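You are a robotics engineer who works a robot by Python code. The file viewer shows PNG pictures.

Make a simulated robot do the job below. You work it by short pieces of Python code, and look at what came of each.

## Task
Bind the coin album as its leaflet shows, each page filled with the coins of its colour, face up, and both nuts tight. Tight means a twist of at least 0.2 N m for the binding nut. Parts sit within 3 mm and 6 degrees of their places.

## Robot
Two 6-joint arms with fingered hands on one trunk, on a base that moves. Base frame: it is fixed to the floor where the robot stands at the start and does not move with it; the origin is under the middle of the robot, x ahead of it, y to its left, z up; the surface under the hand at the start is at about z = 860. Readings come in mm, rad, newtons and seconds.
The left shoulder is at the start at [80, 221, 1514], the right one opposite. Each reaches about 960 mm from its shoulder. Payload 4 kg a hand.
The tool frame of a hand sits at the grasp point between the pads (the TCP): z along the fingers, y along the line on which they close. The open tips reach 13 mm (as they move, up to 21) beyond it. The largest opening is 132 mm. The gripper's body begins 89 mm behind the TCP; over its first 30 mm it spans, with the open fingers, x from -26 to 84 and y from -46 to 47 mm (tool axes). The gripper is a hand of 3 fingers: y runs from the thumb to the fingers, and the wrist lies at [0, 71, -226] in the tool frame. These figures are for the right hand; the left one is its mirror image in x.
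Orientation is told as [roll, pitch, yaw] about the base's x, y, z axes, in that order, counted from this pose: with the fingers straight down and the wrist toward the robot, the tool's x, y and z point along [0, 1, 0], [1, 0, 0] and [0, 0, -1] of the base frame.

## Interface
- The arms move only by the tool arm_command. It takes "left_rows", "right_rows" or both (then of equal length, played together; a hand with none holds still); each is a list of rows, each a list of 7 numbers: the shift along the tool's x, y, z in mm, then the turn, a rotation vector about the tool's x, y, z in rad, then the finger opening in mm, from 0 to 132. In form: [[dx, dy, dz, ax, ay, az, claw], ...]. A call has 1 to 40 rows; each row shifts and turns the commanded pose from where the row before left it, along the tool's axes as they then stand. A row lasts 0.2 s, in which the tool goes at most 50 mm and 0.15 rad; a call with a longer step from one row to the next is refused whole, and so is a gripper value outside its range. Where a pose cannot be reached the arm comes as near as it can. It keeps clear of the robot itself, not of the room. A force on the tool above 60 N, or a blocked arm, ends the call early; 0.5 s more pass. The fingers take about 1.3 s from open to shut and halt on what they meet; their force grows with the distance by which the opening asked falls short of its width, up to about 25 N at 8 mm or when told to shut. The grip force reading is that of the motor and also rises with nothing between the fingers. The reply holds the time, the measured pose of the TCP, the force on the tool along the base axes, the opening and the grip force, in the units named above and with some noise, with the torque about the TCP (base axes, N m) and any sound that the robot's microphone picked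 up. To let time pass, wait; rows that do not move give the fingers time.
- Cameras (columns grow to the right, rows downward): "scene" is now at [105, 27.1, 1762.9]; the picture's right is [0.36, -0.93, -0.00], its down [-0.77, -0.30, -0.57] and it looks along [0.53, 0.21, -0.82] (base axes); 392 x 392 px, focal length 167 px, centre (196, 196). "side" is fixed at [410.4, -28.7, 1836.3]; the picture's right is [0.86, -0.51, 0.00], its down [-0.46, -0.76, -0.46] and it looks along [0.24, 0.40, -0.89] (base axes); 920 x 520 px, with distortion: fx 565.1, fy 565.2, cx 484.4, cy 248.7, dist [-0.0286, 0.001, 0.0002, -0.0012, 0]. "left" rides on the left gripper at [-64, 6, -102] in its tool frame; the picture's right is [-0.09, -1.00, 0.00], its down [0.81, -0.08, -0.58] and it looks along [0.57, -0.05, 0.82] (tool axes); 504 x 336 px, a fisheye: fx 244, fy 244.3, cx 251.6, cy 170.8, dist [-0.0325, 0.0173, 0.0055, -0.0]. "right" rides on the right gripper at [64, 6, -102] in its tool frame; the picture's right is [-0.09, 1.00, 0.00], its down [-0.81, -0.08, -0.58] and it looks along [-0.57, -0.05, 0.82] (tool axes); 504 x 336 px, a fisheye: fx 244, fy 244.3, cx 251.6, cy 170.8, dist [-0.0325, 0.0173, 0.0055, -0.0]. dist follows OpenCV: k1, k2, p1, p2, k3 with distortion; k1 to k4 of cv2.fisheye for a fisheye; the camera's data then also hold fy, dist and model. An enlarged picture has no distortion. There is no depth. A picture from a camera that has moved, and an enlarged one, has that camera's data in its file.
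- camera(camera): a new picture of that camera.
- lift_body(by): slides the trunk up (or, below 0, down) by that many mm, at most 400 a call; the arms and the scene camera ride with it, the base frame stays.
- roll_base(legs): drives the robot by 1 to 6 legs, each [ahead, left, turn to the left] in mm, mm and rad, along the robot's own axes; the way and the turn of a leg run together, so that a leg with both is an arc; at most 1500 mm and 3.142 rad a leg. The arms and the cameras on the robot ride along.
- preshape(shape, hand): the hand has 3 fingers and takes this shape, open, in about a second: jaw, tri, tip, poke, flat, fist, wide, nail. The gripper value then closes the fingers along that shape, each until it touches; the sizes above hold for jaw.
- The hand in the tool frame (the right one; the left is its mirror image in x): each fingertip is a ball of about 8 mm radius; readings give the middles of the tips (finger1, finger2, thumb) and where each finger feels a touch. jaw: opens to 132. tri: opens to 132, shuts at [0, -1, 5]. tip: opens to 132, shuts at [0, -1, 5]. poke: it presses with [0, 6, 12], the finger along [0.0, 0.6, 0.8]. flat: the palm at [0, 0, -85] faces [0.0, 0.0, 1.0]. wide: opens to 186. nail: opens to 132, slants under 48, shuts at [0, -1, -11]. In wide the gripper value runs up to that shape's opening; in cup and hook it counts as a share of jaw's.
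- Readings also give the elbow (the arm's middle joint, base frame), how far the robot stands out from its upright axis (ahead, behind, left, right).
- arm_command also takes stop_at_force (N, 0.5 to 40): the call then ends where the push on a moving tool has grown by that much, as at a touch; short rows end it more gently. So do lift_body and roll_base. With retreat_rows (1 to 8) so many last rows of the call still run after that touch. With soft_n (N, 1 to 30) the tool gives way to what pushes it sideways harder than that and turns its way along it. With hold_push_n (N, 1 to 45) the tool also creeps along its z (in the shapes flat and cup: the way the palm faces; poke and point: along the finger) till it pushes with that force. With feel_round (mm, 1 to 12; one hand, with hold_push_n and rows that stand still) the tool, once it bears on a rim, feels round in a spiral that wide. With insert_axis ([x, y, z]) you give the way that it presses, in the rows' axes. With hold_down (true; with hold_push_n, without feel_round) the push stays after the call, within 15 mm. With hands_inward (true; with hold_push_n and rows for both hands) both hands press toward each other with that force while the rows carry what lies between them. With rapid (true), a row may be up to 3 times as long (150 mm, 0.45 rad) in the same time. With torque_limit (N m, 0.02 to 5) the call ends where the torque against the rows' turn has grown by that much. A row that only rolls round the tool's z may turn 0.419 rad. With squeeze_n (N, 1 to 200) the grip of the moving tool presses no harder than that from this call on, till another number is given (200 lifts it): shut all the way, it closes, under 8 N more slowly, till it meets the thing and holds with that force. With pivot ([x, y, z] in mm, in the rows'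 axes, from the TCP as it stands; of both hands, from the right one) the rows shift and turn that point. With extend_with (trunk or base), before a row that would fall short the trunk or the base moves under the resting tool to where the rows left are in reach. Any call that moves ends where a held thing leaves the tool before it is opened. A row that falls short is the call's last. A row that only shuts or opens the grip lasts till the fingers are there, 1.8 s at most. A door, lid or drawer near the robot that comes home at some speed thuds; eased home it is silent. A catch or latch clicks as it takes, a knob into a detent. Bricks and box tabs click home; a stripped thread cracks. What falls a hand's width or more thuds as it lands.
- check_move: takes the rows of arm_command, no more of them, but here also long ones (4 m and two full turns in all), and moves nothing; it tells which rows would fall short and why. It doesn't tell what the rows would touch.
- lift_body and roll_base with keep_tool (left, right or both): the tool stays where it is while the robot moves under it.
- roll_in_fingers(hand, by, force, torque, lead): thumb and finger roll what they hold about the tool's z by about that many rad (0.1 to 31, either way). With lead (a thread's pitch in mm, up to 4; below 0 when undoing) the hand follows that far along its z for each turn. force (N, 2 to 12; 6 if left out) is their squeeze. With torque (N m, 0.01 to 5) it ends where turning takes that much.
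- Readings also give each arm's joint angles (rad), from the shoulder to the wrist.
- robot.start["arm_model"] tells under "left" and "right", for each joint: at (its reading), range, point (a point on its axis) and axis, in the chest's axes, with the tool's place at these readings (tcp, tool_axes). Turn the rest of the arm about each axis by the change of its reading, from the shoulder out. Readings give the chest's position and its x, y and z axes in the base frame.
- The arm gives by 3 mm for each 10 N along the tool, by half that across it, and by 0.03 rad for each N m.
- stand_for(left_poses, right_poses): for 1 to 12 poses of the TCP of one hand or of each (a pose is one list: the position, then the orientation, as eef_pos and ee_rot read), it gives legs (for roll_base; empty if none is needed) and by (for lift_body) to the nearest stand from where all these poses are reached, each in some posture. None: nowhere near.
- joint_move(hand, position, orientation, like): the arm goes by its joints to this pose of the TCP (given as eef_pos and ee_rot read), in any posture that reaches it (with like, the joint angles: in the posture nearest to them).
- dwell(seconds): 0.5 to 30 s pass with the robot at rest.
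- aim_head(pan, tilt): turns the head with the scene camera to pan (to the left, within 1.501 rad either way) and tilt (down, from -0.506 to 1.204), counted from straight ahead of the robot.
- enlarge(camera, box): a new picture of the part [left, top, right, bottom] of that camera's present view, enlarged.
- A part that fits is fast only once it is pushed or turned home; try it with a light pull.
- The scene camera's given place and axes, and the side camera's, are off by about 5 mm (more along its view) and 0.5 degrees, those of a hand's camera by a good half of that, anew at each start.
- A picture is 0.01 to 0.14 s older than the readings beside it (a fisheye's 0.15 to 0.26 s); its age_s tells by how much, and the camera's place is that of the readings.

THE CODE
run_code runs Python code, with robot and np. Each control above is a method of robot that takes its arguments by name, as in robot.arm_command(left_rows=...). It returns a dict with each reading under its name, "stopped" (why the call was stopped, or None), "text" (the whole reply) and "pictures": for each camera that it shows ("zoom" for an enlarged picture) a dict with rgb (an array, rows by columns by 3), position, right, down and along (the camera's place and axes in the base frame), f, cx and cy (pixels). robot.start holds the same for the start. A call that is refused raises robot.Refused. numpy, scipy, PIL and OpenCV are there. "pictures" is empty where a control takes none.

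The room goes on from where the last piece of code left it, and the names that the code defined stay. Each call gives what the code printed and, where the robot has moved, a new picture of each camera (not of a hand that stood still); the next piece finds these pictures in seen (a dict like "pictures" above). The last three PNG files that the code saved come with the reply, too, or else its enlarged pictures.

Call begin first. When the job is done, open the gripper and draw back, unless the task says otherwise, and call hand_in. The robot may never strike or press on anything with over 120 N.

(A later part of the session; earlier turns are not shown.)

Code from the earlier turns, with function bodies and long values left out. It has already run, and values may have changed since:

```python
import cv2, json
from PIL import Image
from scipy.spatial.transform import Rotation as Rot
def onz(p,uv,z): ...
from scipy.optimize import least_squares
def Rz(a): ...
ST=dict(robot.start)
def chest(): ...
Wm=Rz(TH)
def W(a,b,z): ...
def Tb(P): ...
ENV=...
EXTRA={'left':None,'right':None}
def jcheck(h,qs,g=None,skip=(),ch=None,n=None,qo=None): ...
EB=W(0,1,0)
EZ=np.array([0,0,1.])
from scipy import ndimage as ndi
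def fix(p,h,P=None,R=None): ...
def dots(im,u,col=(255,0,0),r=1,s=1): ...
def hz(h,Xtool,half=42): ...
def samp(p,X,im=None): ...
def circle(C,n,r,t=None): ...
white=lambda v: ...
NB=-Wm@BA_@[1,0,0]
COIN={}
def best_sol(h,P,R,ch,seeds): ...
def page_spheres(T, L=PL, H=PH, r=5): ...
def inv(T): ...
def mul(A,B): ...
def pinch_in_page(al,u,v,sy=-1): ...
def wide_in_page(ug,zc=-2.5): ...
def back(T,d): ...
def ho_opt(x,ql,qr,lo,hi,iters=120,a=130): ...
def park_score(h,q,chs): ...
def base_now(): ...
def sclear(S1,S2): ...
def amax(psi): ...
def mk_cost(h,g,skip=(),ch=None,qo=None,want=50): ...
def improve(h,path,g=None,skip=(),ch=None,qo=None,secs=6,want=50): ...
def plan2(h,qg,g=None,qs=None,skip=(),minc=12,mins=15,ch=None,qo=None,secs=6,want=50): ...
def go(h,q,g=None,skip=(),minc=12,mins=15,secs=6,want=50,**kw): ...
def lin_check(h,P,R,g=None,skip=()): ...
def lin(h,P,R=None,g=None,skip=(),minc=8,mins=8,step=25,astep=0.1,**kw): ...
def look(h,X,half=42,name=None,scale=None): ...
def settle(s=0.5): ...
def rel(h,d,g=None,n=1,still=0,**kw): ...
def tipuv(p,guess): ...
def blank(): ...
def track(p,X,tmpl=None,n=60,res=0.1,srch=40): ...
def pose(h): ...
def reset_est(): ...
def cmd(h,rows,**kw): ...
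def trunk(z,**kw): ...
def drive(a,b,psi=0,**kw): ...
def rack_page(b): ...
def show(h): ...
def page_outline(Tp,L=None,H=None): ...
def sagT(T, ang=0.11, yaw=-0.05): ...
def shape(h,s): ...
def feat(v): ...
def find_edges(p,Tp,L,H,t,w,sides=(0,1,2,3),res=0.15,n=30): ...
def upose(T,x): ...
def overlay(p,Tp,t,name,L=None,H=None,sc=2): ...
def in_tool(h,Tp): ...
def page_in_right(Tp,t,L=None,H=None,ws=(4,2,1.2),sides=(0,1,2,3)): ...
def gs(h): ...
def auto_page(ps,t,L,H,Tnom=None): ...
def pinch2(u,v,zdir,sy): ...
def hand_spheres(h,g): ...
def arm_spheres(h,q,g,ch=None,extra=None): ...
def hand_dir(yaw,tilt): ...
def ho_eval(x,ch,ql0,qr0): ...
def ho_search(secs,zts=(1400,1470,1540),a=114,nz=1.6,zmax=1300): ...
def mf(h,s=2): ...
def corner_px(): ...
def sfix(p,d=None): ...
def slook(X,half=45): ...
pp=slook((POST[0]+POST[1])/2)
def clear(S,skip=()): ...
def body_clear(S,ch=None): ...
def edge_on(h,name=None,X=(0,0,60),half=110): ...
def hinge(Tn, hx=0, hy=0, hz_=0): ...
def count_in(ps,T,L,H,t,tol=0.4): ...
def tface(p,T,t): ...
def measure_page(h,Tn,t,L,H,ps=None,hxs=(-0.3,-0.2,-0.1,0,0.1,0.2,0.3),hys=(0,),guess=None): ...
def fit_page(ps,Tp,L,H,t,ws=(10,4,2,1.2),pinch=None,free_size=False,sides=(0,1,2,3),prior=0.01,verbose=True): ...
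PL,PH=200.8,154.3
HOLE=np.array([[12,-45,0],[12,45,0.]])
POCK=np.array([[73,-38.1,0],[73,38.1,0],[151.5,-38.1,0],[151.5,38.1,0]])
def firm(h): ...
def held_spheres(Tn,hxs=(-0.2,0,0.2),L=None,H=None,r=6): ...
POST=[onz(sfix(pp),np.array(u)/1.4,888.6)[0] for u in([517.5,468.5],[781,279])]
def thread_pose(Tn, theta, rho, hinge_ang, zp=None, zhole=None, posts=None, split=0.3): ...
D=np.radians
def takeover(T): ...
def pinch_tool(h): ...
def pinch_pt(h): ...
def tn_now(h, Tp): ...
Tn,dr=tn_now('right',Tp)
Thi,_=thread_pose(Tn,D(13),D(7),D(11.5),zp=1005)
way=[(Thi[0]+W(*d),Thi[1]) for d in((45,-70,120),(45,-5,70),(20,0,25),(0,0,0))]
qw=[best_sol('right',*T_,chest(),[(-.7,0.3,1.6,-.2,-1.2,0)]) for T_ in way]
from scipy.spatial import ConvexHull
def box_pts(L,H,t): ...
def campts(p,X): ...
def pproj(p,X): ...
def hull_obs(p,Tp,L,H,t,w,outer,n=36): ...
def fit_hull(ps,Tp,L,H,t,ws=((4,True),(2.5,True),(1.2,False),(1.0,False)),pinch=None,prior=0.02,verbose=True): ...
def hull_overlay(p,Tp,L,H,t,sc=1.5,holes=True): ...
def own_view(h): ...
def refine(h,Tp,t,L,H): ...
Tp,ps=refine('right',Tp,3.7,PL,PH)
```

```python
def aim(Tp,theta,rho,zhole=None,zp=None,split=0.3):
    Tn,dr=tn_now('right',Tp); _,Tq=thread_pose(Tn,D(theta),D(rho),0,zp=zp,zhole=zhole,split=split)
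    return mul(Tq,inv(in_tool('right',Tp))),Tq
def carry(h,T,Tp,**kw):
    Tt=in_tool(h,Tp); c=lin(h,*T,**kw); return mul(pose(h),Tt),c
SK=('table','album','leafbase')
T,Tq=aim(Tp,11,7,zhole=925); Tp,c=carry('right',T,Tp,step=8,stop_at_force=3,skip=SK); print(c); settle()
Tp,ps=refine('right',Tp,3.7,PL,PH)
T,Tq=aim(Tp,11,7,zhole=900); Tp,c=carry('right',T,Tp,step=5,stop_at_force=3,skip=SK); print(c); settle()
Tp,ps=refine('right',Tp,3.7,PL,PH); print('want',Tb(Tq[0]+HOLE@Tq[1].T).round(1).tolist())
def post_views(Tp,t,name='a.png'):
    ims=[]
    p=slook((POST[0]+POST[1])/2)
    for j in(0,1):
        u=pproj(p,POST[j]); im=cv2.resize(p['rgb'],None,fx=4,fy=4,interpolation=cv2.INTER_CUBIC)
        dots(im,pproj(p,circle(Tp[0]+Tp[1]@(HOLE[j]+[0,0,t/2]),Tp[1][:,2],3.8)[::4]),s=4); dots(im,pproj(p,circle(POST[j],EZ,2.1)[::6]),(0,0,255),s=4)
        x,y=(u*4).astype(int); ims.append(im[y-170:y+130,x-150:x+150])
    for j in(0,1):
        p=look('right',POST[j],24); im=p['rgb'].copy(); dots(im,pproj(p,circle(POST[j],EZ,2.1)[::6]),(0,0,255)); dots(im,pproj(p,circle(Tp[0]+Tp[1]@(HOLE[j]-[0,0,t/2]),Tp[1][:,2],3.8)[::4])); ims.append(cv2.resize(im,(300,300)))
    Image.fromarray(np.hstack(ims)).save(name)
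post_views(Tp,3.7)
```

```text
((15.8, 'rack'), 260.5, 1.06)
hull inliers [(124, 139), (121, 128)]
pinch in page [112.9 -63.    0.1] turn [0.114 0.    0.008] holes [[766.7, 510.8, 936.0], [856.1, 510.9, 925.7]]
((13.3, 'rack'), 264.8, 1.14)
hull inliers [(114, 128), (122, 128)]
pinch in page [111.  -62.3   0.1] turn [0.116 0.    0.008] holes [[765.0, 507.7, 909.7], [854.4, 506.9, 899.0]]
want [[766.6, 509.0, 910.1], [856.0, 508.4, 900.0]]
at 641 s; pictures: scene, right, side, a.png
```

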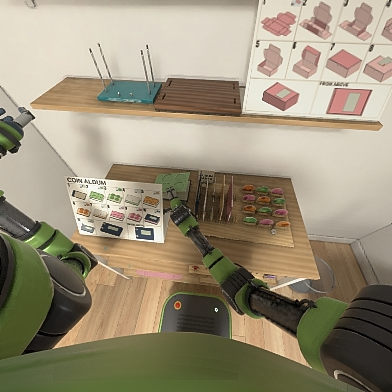

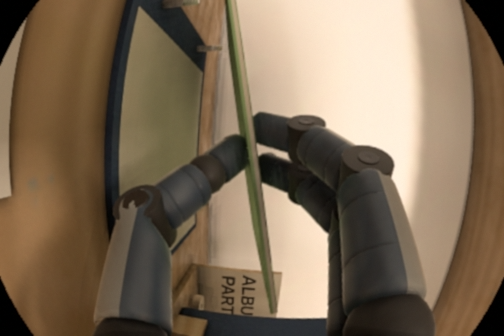

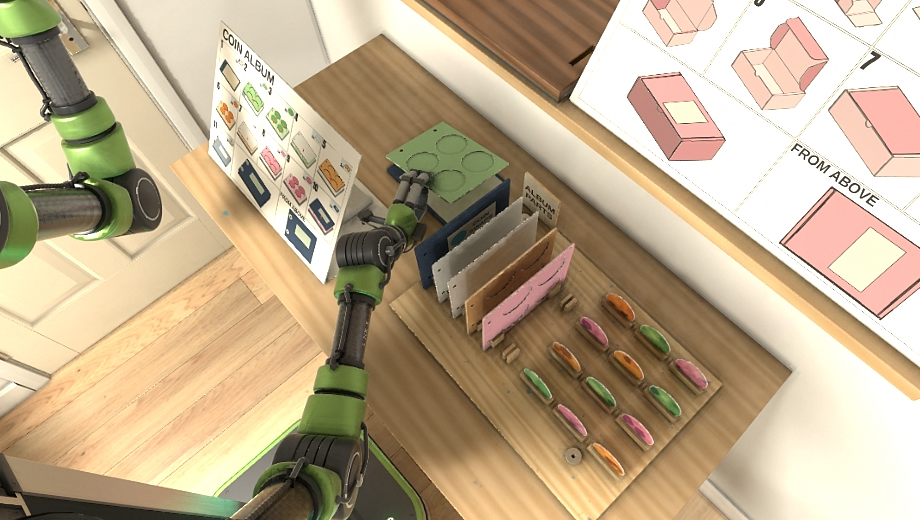

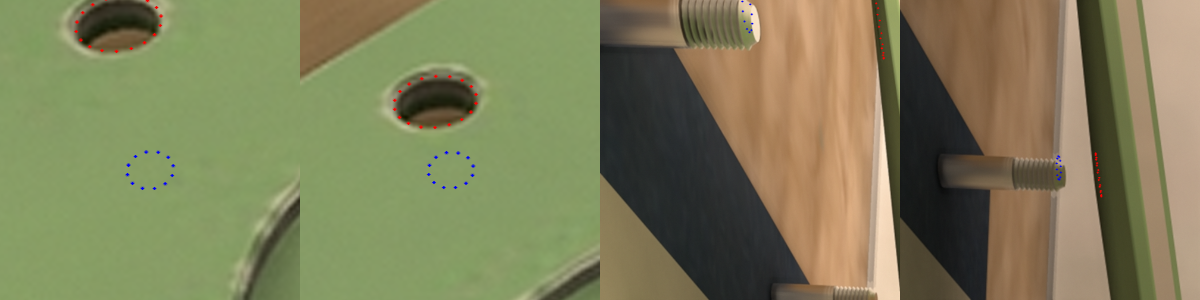

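```python
ZT=889.4; POST=[onz(sfix(pp),np.array(u)/1.4,ZT)[0] for u in([517.5,468.5],[781,279])]
def tip_height(j=1):
    p=look('right',POST[j],24); zz=np.arange(ZT-4,ZT+4,0.1); v=feat(samp(p,np.array([[POST[j]*[1,1,0]+[0,0,z]+EB*o for z in zz] for o in(-1,0,1)]))).mean(0)
    g=np.linalg.norm(ndi.gaussian_filter1d(v,2,axis=0,order=1,mode='nearest'),axis=1); return zz[g.argmax()]
T,Tq=aim(Tp,11,7,zhole=894); Tp,c=carry('right',T,Tp,step=3,stop_at_force=3,skip=SK); print(c); settle()
Tp,ps=refine('right',Tp,3.7,PL,PH); print('want',Tb(Tq[0]+HOLE@Tq[1].T).round(1).tolist(),tip_height()); post_views(Tp,3.7)
```

```text
((15.0, 'rack'), 266.4, 1.14)
hull inliers [(93, 128), (120, 128)]
pinch in page [112.3 -62.8   0.2] turn [0.116 0.001 0.009] holes [[767.8, 509.3, 902.8], [857.3, 507.8, 893.4]]
want [[766.2, 508.5, 904.1], [855.7, 507.9, 894.0]] 890.7000000000012
at 642 s; pictures: scene, right, side, a.png
```

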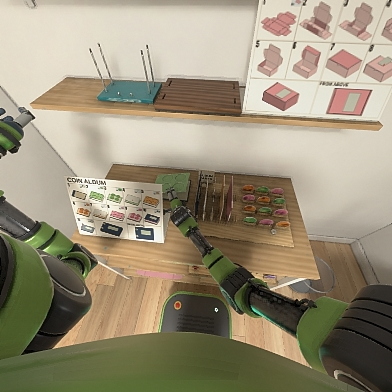

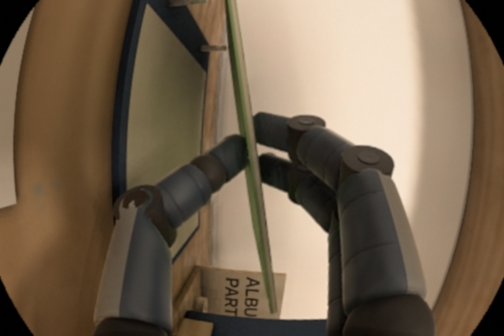

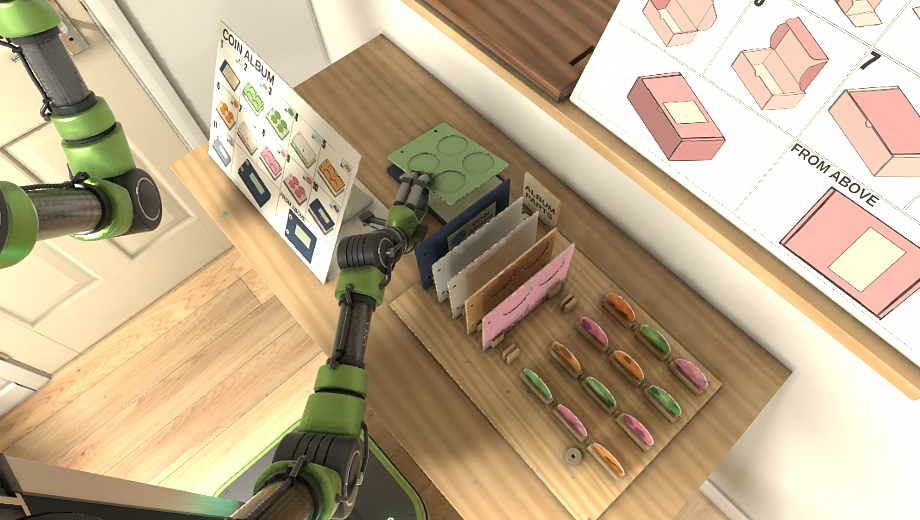

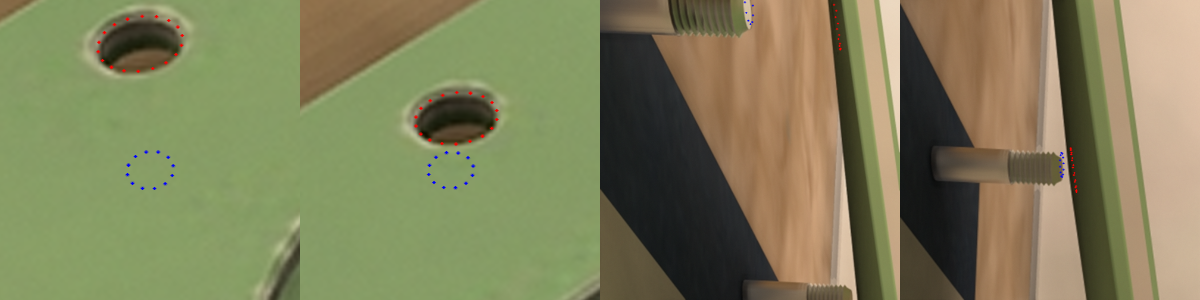

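```python
def shift(h,d,Tp,n=None,**kw):
    d=W(*d); rel(h,d,n=n or max(1,int(np.linalg.norm(d)/1.0)),**kw); settle(); return (Tp[0]+d,Tp[1])
Tp=shift('right',[-1.4,-0.3,0],Tp); Tp,ps=refine('right',Tp,3.7,PL,PH); print(Tb(np.array(POST)))
Tp=shift('right',[0,0,-6],Tp); Tp,ps=refine('right',Tp,3.7,PL,PH); post_views(Tp,3.7); gs('right')
```

```text
hull inliers [(98, 112), (119, 127)]
pinch in page [111.2 -63.    0.3] turn [0.117 0.001 0.013] holes [[767.7, 508.1, 903.4], [857.1, 505.7, 893.9]]
[[765.62  508.493 889.4  ]
 [855.913 507.861 889.4  ]]
hull inliers [(122, 140), (118, 124)]
pinch in page [111.1 -62.3   0.4] turn [0.09  0.001 0.017] holes [[767.4, 508.4, 900.2], [857.0, 506.2, 892.6]]
w 1.2 g 25.5 tips [[11.6, 9.1, 4.8], [-11.8, 7.9, 4.4], [0.4, -5.5, 2.3]] touch [[11.8, 3.8, 3.6], [-11.3, 3.2, 3.9], [0.4, -1.0, 3.7]] F [-0.7, 0.1, -0.6]
at 645 s; pictures: scene, right, side, a.png
```

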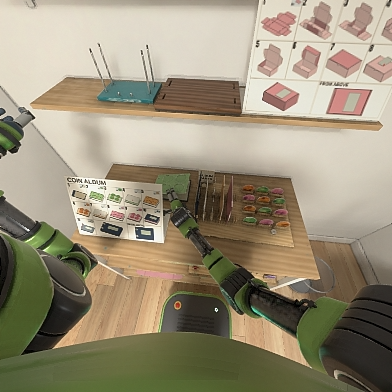

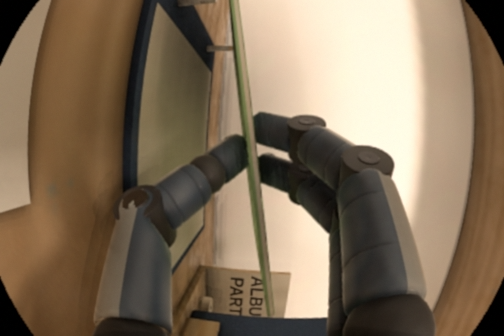

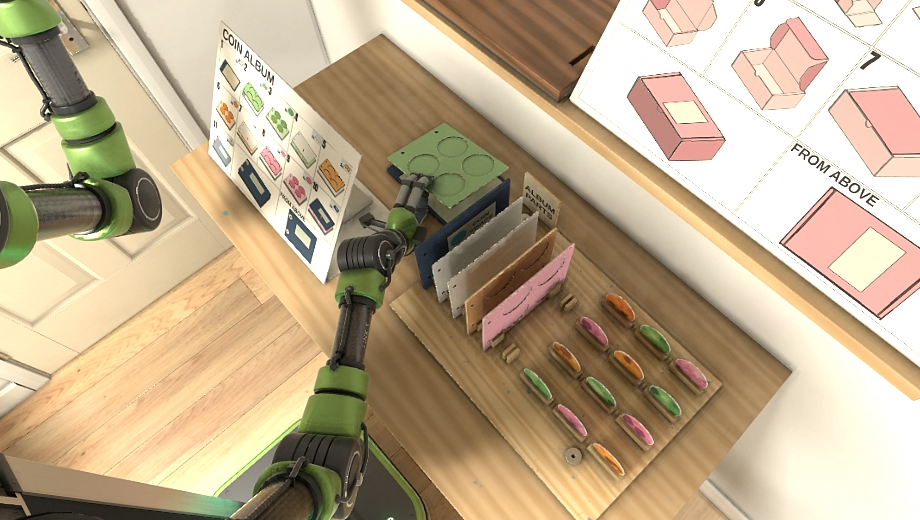

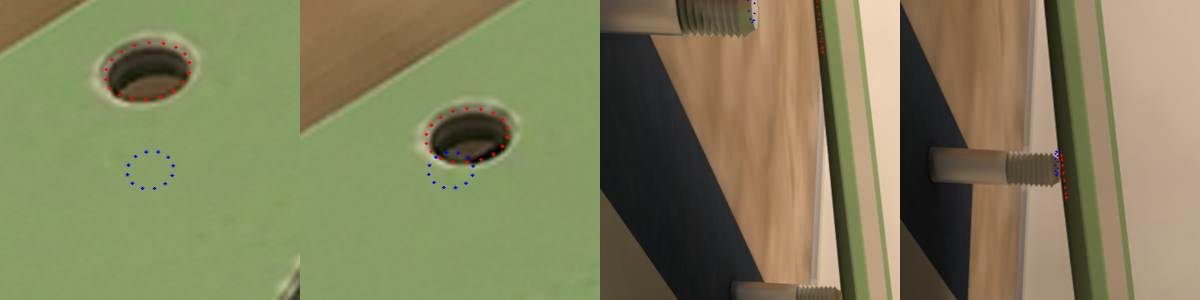

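```python
def herr(Tp,j=1): return Tb(POST[j]-(Tp[0]+Tp[1]@(HOLE[j]-[0,0,1.5])))
e=herr(Tp); print(e)
Tp=shift('right',[e[0],e[1],0],Tp,n=3); Tp,ps=refine('right',Tp,3.7,PL,PH); print(herr(Tp))
Tp=shift('right',[0,0,-2],Tp); Tp,ps=refine('right',Tp,3.7,PL,PH); print(herr(Tp)); post_views(Tp,3.7); gs('right')
```

```text
[-1.004  1.933 -1.761]
hull inliers [(102, 140), (118, 127)]
pinch in page [111.8 -62.9   0.6] turn [0.115 0.001 0.014] holes [[766.9, 510.8, 897.8], [856.4, 508.5, 888.3]]
[-0.291 -0.352  2.514]
hull inliers [(110, 138), (117, 127)]
pinch in page [111.2 -62.4   0.6] turn [0.115 0.001 0.014] holes [[766.4, 510.3, 896.1], [855.9, 507.9, 886.7]]
[0.188 0.27  4.142]
w 1.3 g 25.2 tips [[11.6, 9.1, 4.8], [-11.8, 7.9, 4.4], [0.4, -5.5, 2.3]] touch [[11.8, 4.6, 4.5], [-11.0, 3.2, 2.8], [0.9, -0.2, 4.2]] F [-0.6, -0.1, -1.3]
at 647 s; pictures: scene, side, a.png
```

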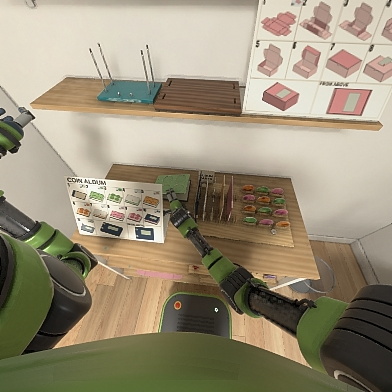

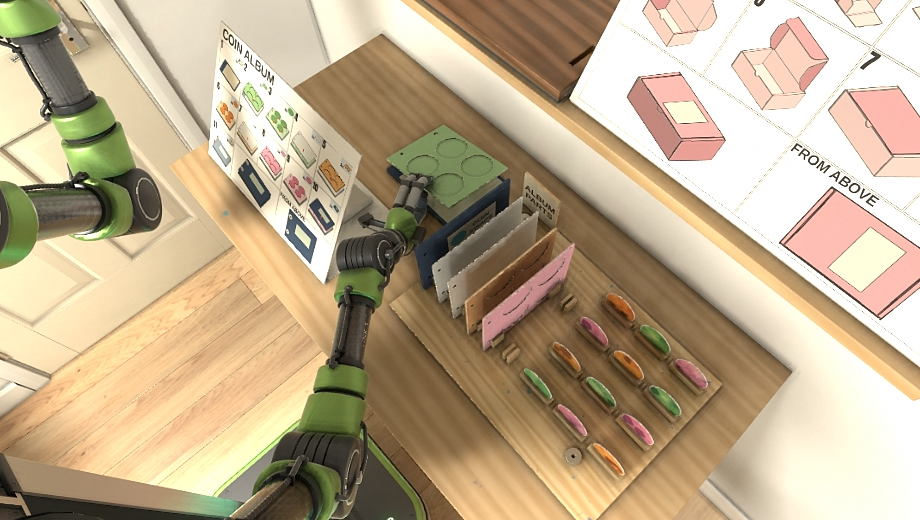

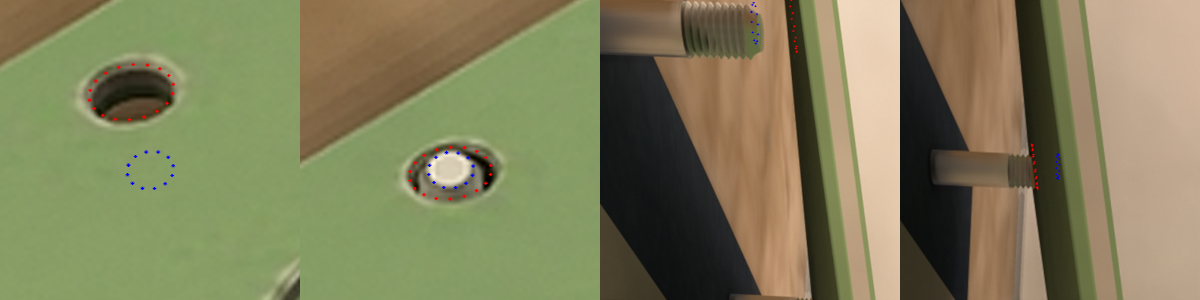

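```python
import inspect
gs('right'); print(herr(Tp,0),herr(Tp,1)); print(tn_now('right',Tp))
print(Tb(pose('right')[0]), pose('right')[1])
post_views(Tp,3.7,'a.png')
p=robot.camera(camera='side')['pictures']['side']; Image.fromarray(p['rgb']).save('b.png')
p=robot.camera(camera='right')['pictures']['right']; Image.fromarray(p['rgb']).resize((1008,672)).save('c.png')
```

```text
w 1.3 g 25.2 tips [[11.6, 9.1, 4.8], [-11.8, 7.9, 4.4], [0.4, -5.5, 2.3]] touch [[11.8, 4.6, 4.5], [-11.0, 3.2, 2.8], [0.9, -0.2, 4.2]] F [-0.6, -0.1, -1.3]
[-0.632 -1.513 -5.283] [0.188 0.27  4.142]
((array([113.405, -66.374,   0.   ]), array([[-0.877,  0.   , -0.481],
       [-0.481,  0.   ,  0.877],
       [ 0.   ,  1.   ,  0.   ]])), 0.11538283331199999)
[745.029 411.369 916.237] [[-0.658 -0.034  0.752]
 [ 0.741  0.147  0.655]
 [-0.133  0.989 -0.072]]
at 647 s; pictures: a.png, b.png, c.png
```

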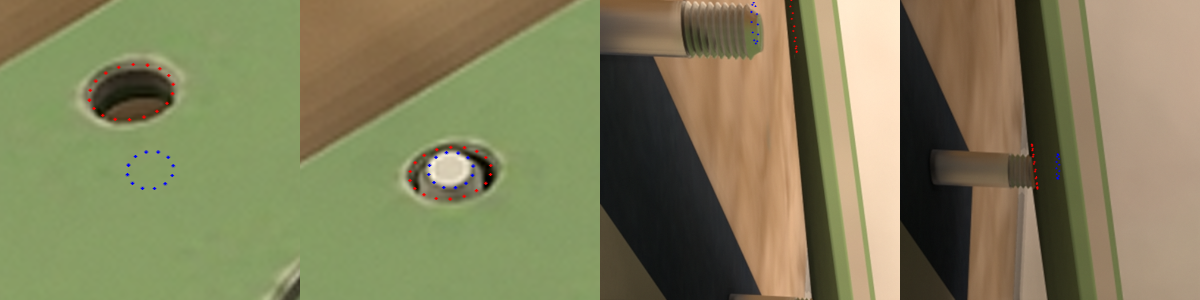

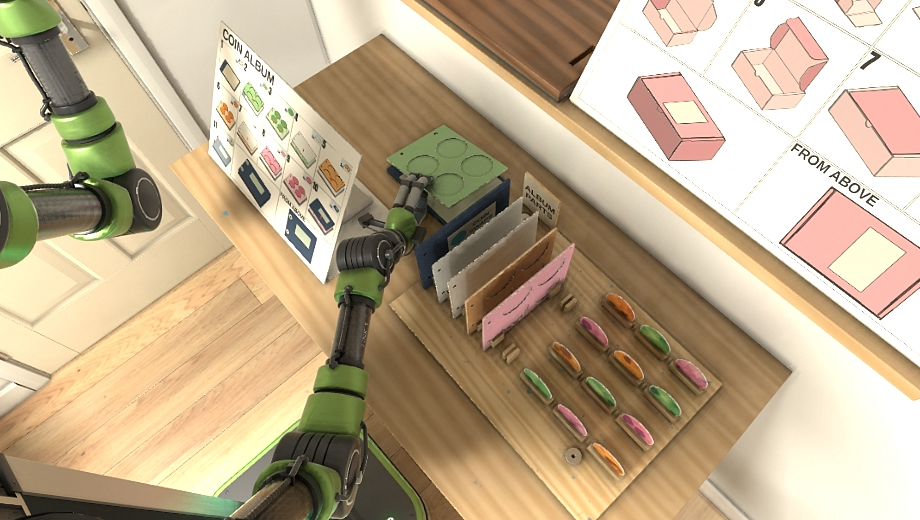

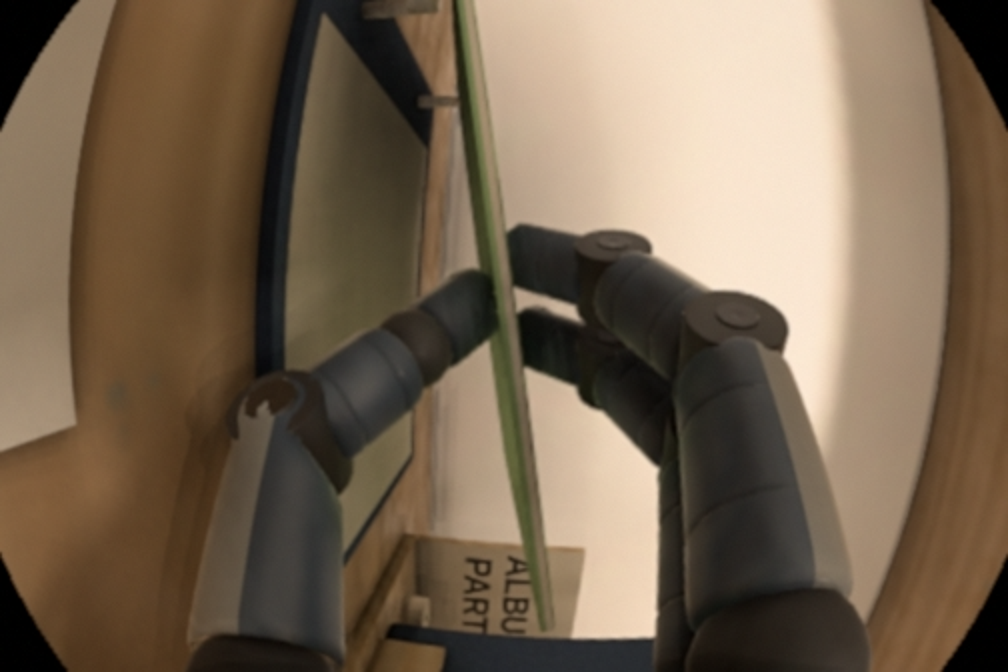

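```python
def rot_about(T,c,R): return (c+R@(T[0]-c),R@T[1])
T=rot_about(pose('right'),POST[1],Rz(0.0167))
Tp,c=carry('right',T,Tp,skip=SK,minc=3,step=2,astep=0.01); print(c); settle()
Tp=shift('right',[0,0,-4],Tp,stop_at_force=2)
gs('right'); print(herr(Tp,0),herr(Tp,1)); post_views(Tp,3.7,'a.png'); print(SK)
```

```text
((12.7, 'rack'), 269.5, 1.14)
w 1.3 g 25.4 tips [[11.6, 9.1, 4.8], [-11.2, 8.4, 3.9], [0.4, -5.5, 2.3]] touch [[12.4, 4.0, 3.9], [-10.1, 4.0, 4.0], [0.3, -0.5, 4.0]] F [-0.7, 0.1, -0.3]
[-0.23   0.213 -0.841] [0.591 0.266 8.866]
('table', 'album', 'leafbase')
at 650 s; pictures: scene, right, side, a.png
```

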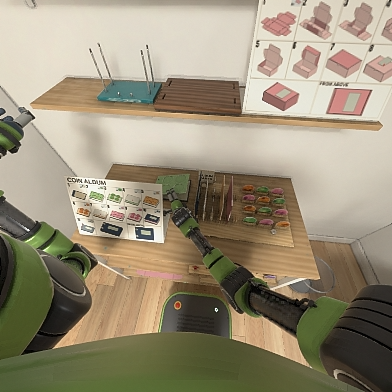

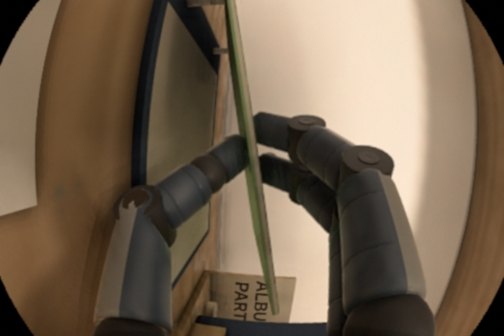

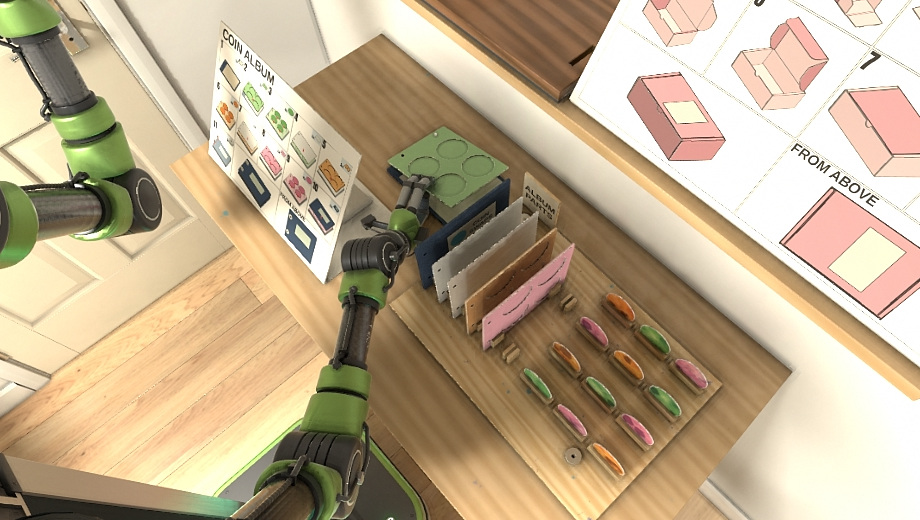

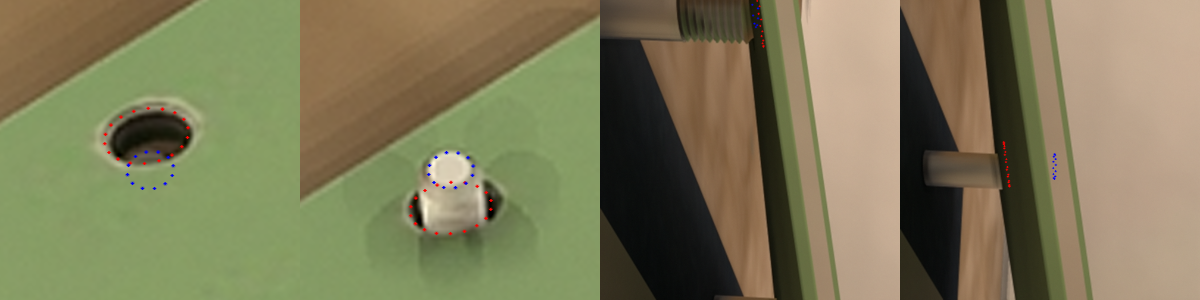

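```python
def page_low(Tq,L=PL,H=PH,t=3.7):
    c=np.array([[0,-H/2,-t/2],[0,H/2,-t/2],[L,H/2,-t/2],[L,-H/2,-t/2]]); return (Tq[0]+c@Tq[1].T)[:,2].round(1)
def hand_low(h,T,g=0):
    H=hand_spheres(h,g); P=T[0]+H[:,:3]@T[1].T; z=P[:,2]-H[:,3]; i=z.argmin(); return round(z[i],1),Tb(P[i]).round(0)
print(hand_low('right',pose('right')),page_low(Tp),pinch_pt('right')[2])
Tn,dr=tn_now('right',Tp)
for th,rho,hg,zp in [(11,7,dr,911.5),(13,7,dr,910),(15,7,dr,909),(13,7,0,906),(12,8,-0.05,903),(10,8,-0.12,900),(10,8,-0.17,898)]:
    T,Tq=thread_pose(Tn,D(th),D(rho),hg,zp=zp)
    print(th,rho,round(hg,2),zp,'phi',np.degrees(np.arcsin(-T[1][2,2])).round(1),'holes',(Tq[0]+HOLE@Tq[1].T)[:,2].round(1),'corners',page_low(Tq),hand_low('right',T),hand_low('right',T,12),lin_check('right',*T,skip=SK), np.linalg.norm(T[0]-pose('right')[0]).round(1))
```

```text
(np.float64(860.8), array([710., 382., 872.])) [891.  874.4 914.  930.7] 913.8041815430026
11 7 0.12 911.5 phi 4.3 holes [890.1 880.4] corners [889.5 872.7 912.1 928.8] (np.float64(860.3), array([710., 383., 871.])) (np.float64(858.9), array([709., 382., 870.])) ((10.8, 'rack'), 274.3, 1.15) 0.5
13 7 0.12 910 phi 6.3 holes [886.6 874.1] corners [886.7 865.3 907.8 929.2] (np.float64(860.6), array([710., 382., 872.])) (np.float64(859.1), array([709., 382., 870.])) ((8.9, 'rack'), 274.0, 1.15) 2.0
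15 7 0.12 909 phi 8.3 holes [883.5 868.3] corners [884.5 858.4 903.9 930. ] (np.float64(861.4), array([710., 382., 872.])) (np.float64(859.9), array([709., 381., 871.])) ((7.1, 'rack'), 273.8, 1.15) 3.4
13 7 0 906 phi 12.9 holes [882.6 870.1] corners [882.7 861.3 903.8 925.2] (np.float64(862.7), array([706., 381., 874.])) (np.float64(861.3), array([705., 380., 872.])) ((10.9, 'rack'), 268.5, 1.03) 5.4
12 8 -0.05 903 phi 14.7 holes [879.3 868.9] corners [878.6 860.8 904.7 922.4] (np.float64(861.5), array([704., 380., 873.])) (np.float64(860.2), array([703., 379., 871.])) ((12.3, 'rack'), 265.1, 0.99) 8.2
10 8 -0.12 900 phi 16.7 holes [878.4 870.7] corners [876.9 863.7 904.5 917.6] (np.float64(860.5), array([702., 380., 872.])) (np.float64(859.2), array([701., 379., 870.])) ((12.8, 'leaflet'), 262.6, 0.95) 11.1
10 8 -0.17 898 phi 19.5 holes [876.4 868.7] corners [874.9 861.7 902.5 915.6] (np.float64(861.3), array([701., 379., 872.])) (np.float64(860.1), array([700., 379., 871.])) ((8.0, 'leaflet'), 261.5, 0.89) 12.9
at 650 s; pictures: none, as the robot has not moved
```

```python
T,Tq=thread_pose(Tn,D(13),D(7),dr,zp=910.5)
print(lin('right',*T,skip=SK,minc=3,step=1,astep=0.008,stop_at_force=2.5)); settle(); Tp=mul(pose('right'),hinge(Tn,dr))
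gs('right'); print(herr(Tp,0),herr(Tp,1)); post_views(Tp,3.7,'a.png')
```

```text
((8.9, 'rack'), 273.9, 1.15)
w 1.3 g 24.4 tips [[11.6, 9.1, 4.8], [-11.2, 8.4, 3.9], [0.4, -5.5, 2.3]] touch [[12.7, 3.7, 4.2], [-10.9, 4.0, 2.9], [-0.6, -0.7, 3.8]] F [0.3, -1.0, -1.1]
[-0.091  0.397  3.69 ] [ 1.096  0.399 16.326]
at 652 s; pictures: scene, right, side, a.png
```

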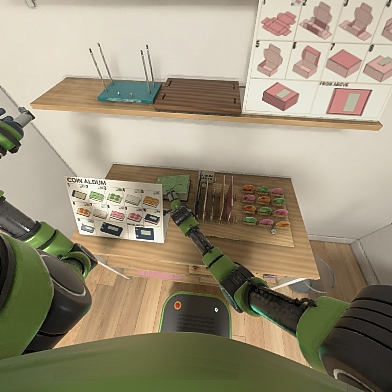

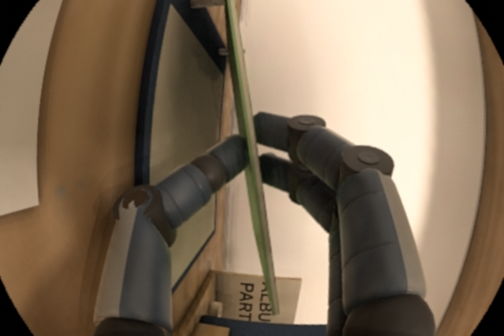

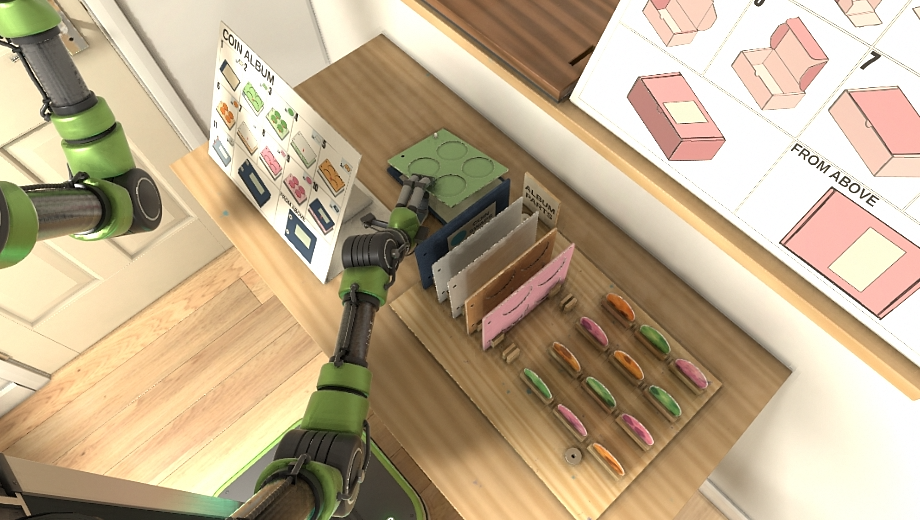

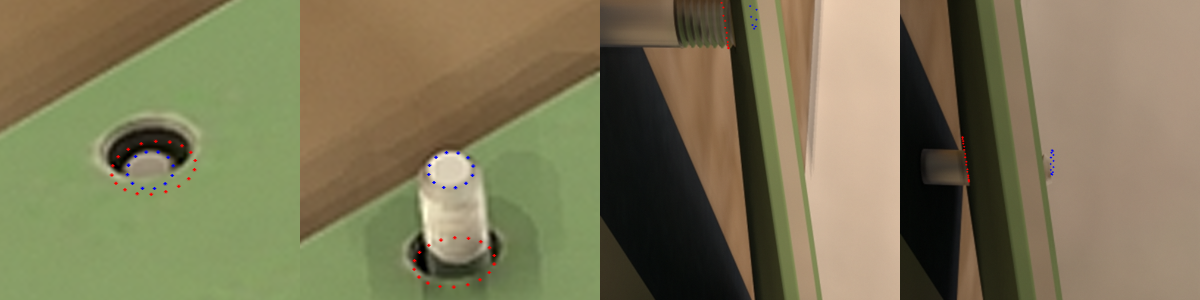

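```python
T,Tq=thread_pose(Tn,D(13),D(7.5),0.03,zp=907)
print(hand_low('right',T))
print(lin('right',*T,skip=SK,minc=3,step=1,astep=0.015,stop_at_force=3)); settle(); Tp=mul(pose('right'),hinge(Tn,0.03))
gs('right'); print(herr(Tp,0),herr(Tp,1)); post_views(Tp,3.7,'a.png')
```

```text
(np.float64(862.1), array([707., 381., 873.]))
((9.7, 'rack'), 269.1, 1.07)
w 1.5 g 25.1 tips [[12.0, 7.8, 4.6], [-12.3, 8.7, 4.4], [0.4, -5.5, 2.3]] touch [[12.3, 2.6, 3.4], [-11.2, 3.8, 3.6], [-0.3, -0.8, 4.1]] F [0.3, 0.3, -0.8]
[-0.533  0.437  8.116] [ 0.603  0.464 20.388]
at 655 s; pictures: scene, right, side, a.png
```

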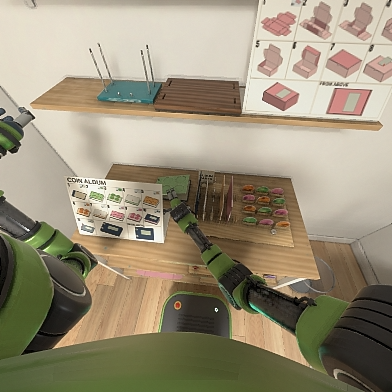

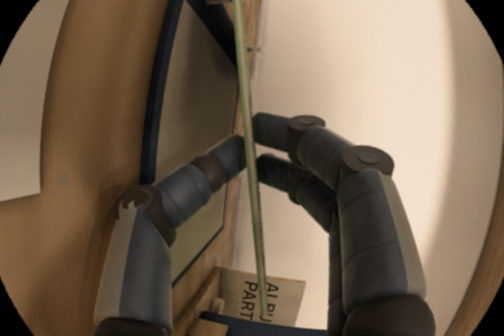

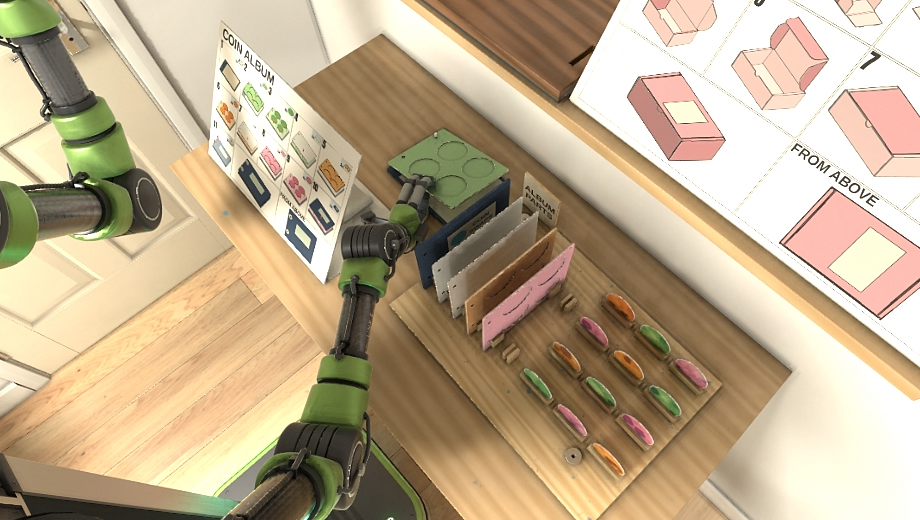

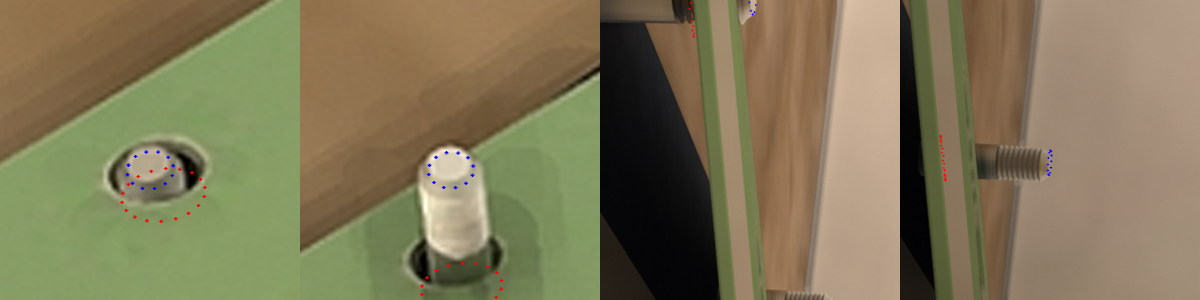

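```python
Tp,ps=refine('right',Tp,3.7,PL,PH); print(page_low(Tp),tn_now('right',Tp)[1], Tp[1][:,2]@Wm)
T,Tq=thread_pose(Tn,D(9.5),D(7.5),-0.12,zp=901.5)
print(hand_low('right',T),page_low(Tq),lin_check('right',*T,skip=SK))
print(lin('right',*T,skip=SK,minc=3,step=1,astep=0.015,stop_at_force=3)); settle(); Tp=mul(pose('right'),hinge(Tn,-0.12))
gs('right'); print(herr(Tp,0),herr(Tp,1)); post_views(Tp,3.7,'a.png')
```

```text
hull inliers [(129, 139), (86, 119)]
pinch in page [111.6 -63.7   0.6] turn [0.022 0.    0.013] holes [[766.8, 509.1, 885.0], [855.9, 509.2, 872.7]]
[885.2 864.  904.7 925.9] 0.021987107593596993 [0.134 0.205 0.97 ]
(np.float64(861.4), array([702., 380., 873.])) [879.6 867.  905.4 918. ] ((13.8, 'rack'), 263.2, 0.96)
((13.8, 'rack'), 263.2, 0.96)
w 1.7 g 25.1 tips [[12.0, 7.8, 4.6], [-12.3, 8.7, 4.4], [-0.8, -7.1, 3.8]] touch [[12.3, 2.4, 4.1], [-11.4, 3.3, 4.2], [0.4, -1.7, 3.1]] F [-0.5, 0.7, -0.4]
[-0.382 -0.212  9.621] [ 0.183 -0.154 16.577]
at 657 s; pictures: scene, right, side, a.png
```

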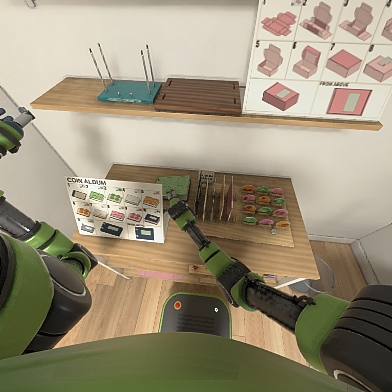

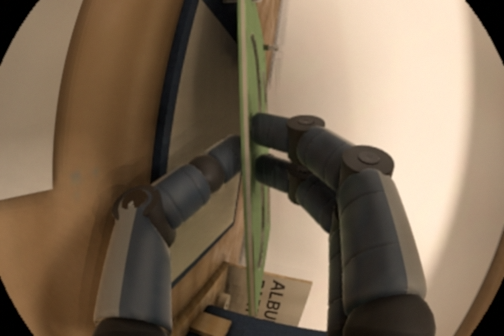

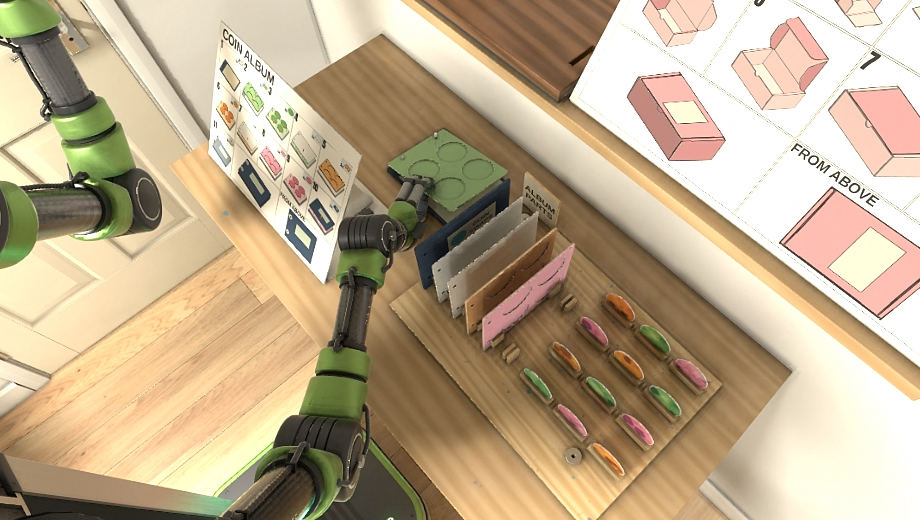

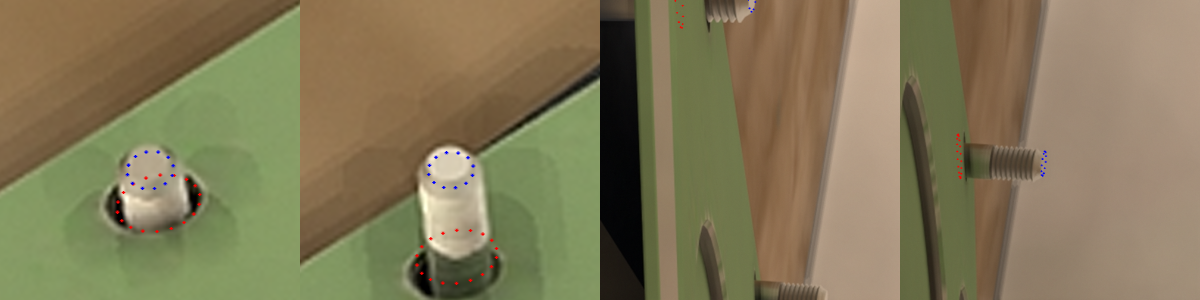

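```python
EXTRA['right']=None
P,R=pose('right'); zh=R[:,2]*[1,1,0]; zh/=np.linalg.norm(zh)
print(lin_check('right',P-zh*40+[0,0,1.5],R,14,skip=SK))
rel('right',[0,0,1.5],g=6); cmd('right',[[0,0,0,0,0,0,g] for g in (9,12,14,14)]); gs('right')
print(lin('right',P-zh*36+[0,0,1.5],R,14,skip=SK,minc=3,step=2,stop_at_force=3)); r=settle(); gs('right'); print(r['text'][-300:])
p=slook(W(812,425,870),60); Image.fromarray(p['rgb']).save('a.png')
```

```text
((17.9, 'rack'), 254.4, 0.91)
w 16.1 g 0.0 tips [[11.8, 15.0, 5.1], [-12.1, 14.9, 5.2], [0.2, -17.4, 4.0]] touch [None, None, [-2.5, -10.2, 3.4]] F [-0.8, -0.8, -0.6]
((18.6, 'rack'), 255.0, 0.91)
w 13.4 g 0.0 tips [[11.8, 15.0, 5.1], [-12.2, 14.3, 5.3], [-0.5, -16.3, 3.8]] touch None F [-0.8, -0.2, 0.3]
nk travel left (down, up): [-653.0, 187.0]
robot x, y, heading: [57.1, 230.4, 0.231]
stands out: [632.0, 290.0, 615.0, 320.0]
chest position: [59.3, 231.8, 1400.9]
chest axes: [[0.9738, 0.2272, -0.002], [-0.2272, 0.9738, -0.0017], [0.0015, 0.0021, 1.0]]
head pan, tilt: [0.099, 0.951]
stops so far: 1
at 663 s; pictures: scene, right, side, a.png
```

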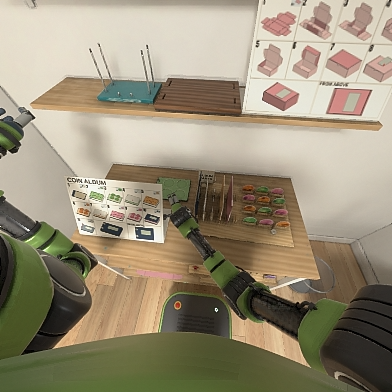

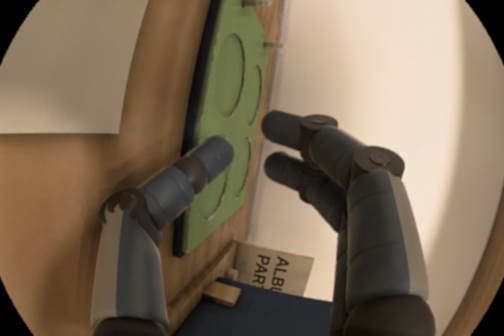

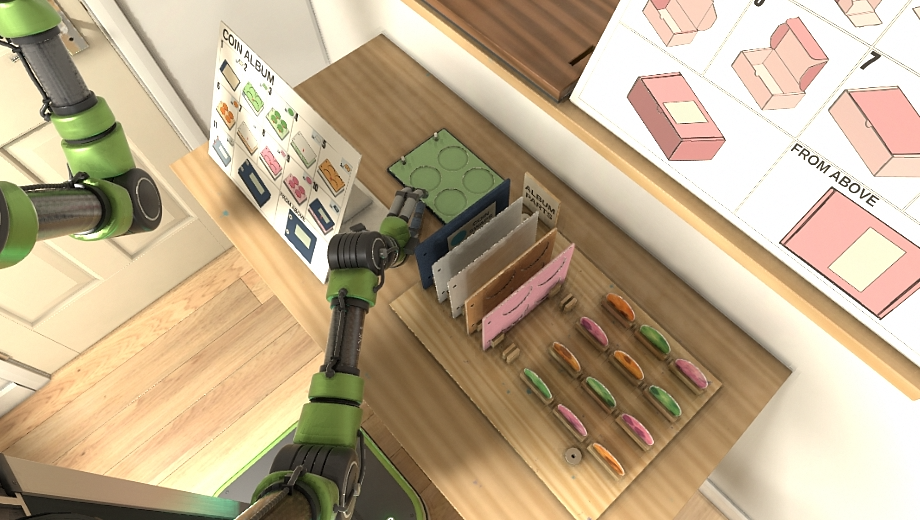

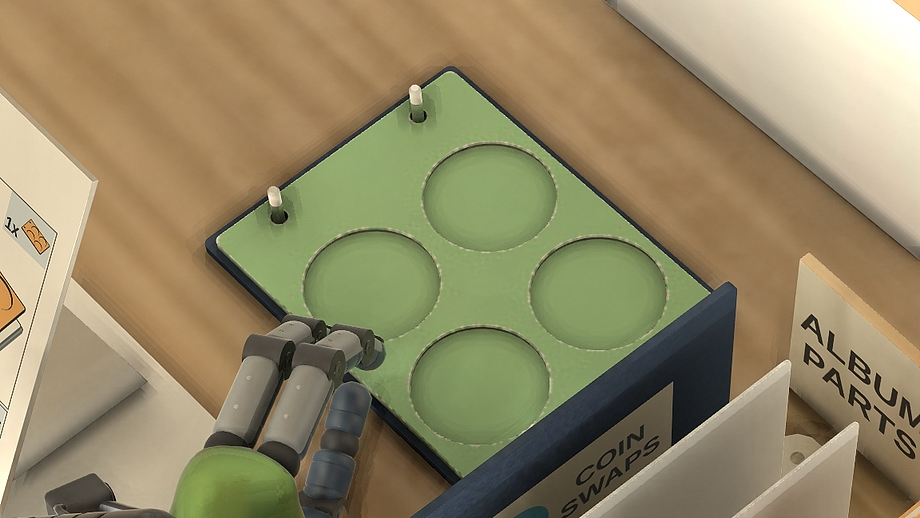

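```python
P,R=pose('right')
for d in ([20,-5,40],[35,-10,100],[50,-15,160]):
    print(d,lin_check('right',P+W(*d),R,14,skip=SK))
print([ (Tb(w[0]).round(0)) for w in way]); print(Tb(P)); print({k:v for k,v in ENV.items()})
```

```text
[20, -5, 40] ((20.3, 'rack'), 257.9, 0.82)
[35, -10, 100] ((21.9, 'rack'), 256.4, 0.67)
[50, -15, 160] ((7.7, 'leaflet'), 255.9, 0.53)
[array([ 792.,  341., 1125.]), array([ 792.,  406., 1075.]), array([ 767.,  411., 1030.]), array([ 747.,  411., 1005.])]
[714.132 393.545 904.124]
{'table': ([393, -310, 0], [990, 880, 860]), 'board': ([528, -220, 850], [885, 290, 869]), 'coins': ([610, -200, 860], [850, 35, 932]), 'sign': ([855, 160, 860], [885, 275, 975]), 'shelf': ([762, -310, 1318], [1000, 900, 1700]), 'wall': ([993, -2000, 0], [1200, 2000, 2500]), 'leafbase': ([478, 395, 850], [672, 825, 863]), 'strut': ([500, 478, 860], [662, 740, 1060]), 'table2': ([-900, -1300, 0], [340, -510, 900]), 'album': ([730, 318, 850], [897, 530, 868]), 'wallR': ([-2000, -2000, 0], [1200, -1240, 2500]), 'wallL': ([-2000, 1240, 0], [1200, 2500, 2500]), 'rack': ([597, 94, 860], [812, 262, 1035])}
at 663 s; pictures: none, as the robot has not moved
```

```python
P,R=pose('right')
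print(lin('right',P+W(30,-12,100),R,20,skip=SK))
def flat_page(z):
    w=POST[1]-POST[0]; v=w*[1,1,0]/np.linalg.norm(w[:2]); n=np.array([0,0,1.]); u=np.cross(v,n); R=np.stack([u,v,n],1)
    o=(POST[0]+POST[1])/2-u*12; o[2]=z; return (o,R)
T0=flat_page(865.9)
ps=[slook(W(812,425,868),55)]
def fit_pockets(p,T,zt,r=32.65,ws=(3,1.5,0.8)):
    out=[]
    for c in POCK:
        C=T[0]+T[1]@c; C[2]=zt; out.append(C)
    return out
im=ps[0]['rgb'].copy()
for c in POCK: dots(im,pproj(ps[0],circle(T0[0]+T0[1]@(np.array([c[0],c[1],1.85])),EZ,32.65)))
Image.fromarray(im).save('a.png'); print(POCK,HOLE,NB, Tb(NB))
print({k:Tb(v).round(1).tolist() for k,v in COIN.items()} if isinstance(COIN,dict) else Tb(COIN.reshape(-1,3)).round(1))
```

```text
((19.3, 'leaflet'), 256.2, 0.67)
[[ 73.  -38.1   0. ]
 [ 73.   38.1   0. ]
 [151.5 -38.1   0. ]
 [151.5  38.1   0. ]] [[ 12. -45.   0.]
 [ 12.  45.   0.]] [-0.982 -0.191  0.   ] [-0.999  0.036  0.   ]
{(0, 0): [623.7, -12.1, 900.7], (0, 1): [620.5, -92.1, 900.9], (0, 2): [617.3, -172.1, 900.7], (1, 0): [691.7, -14.9, 900.9], (1, 1): [688.2, -94.7, 901.0], (1, 2): [686.1, -175.0, 900.6], (2, 0): [760.8, -17.4, 899.9], (2, 1): [757.3, -97.4, 900.4], (2, 2): [754.5, -178.1, 899.9], (3, 0): [830.8, -19.4, 898.3], (3, 1): [825.7, -100.8, 899.5], (3, 2): [820.9, -180.0, 901.5]}
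at 665 s; pictures: scene, right, side, a.png
```

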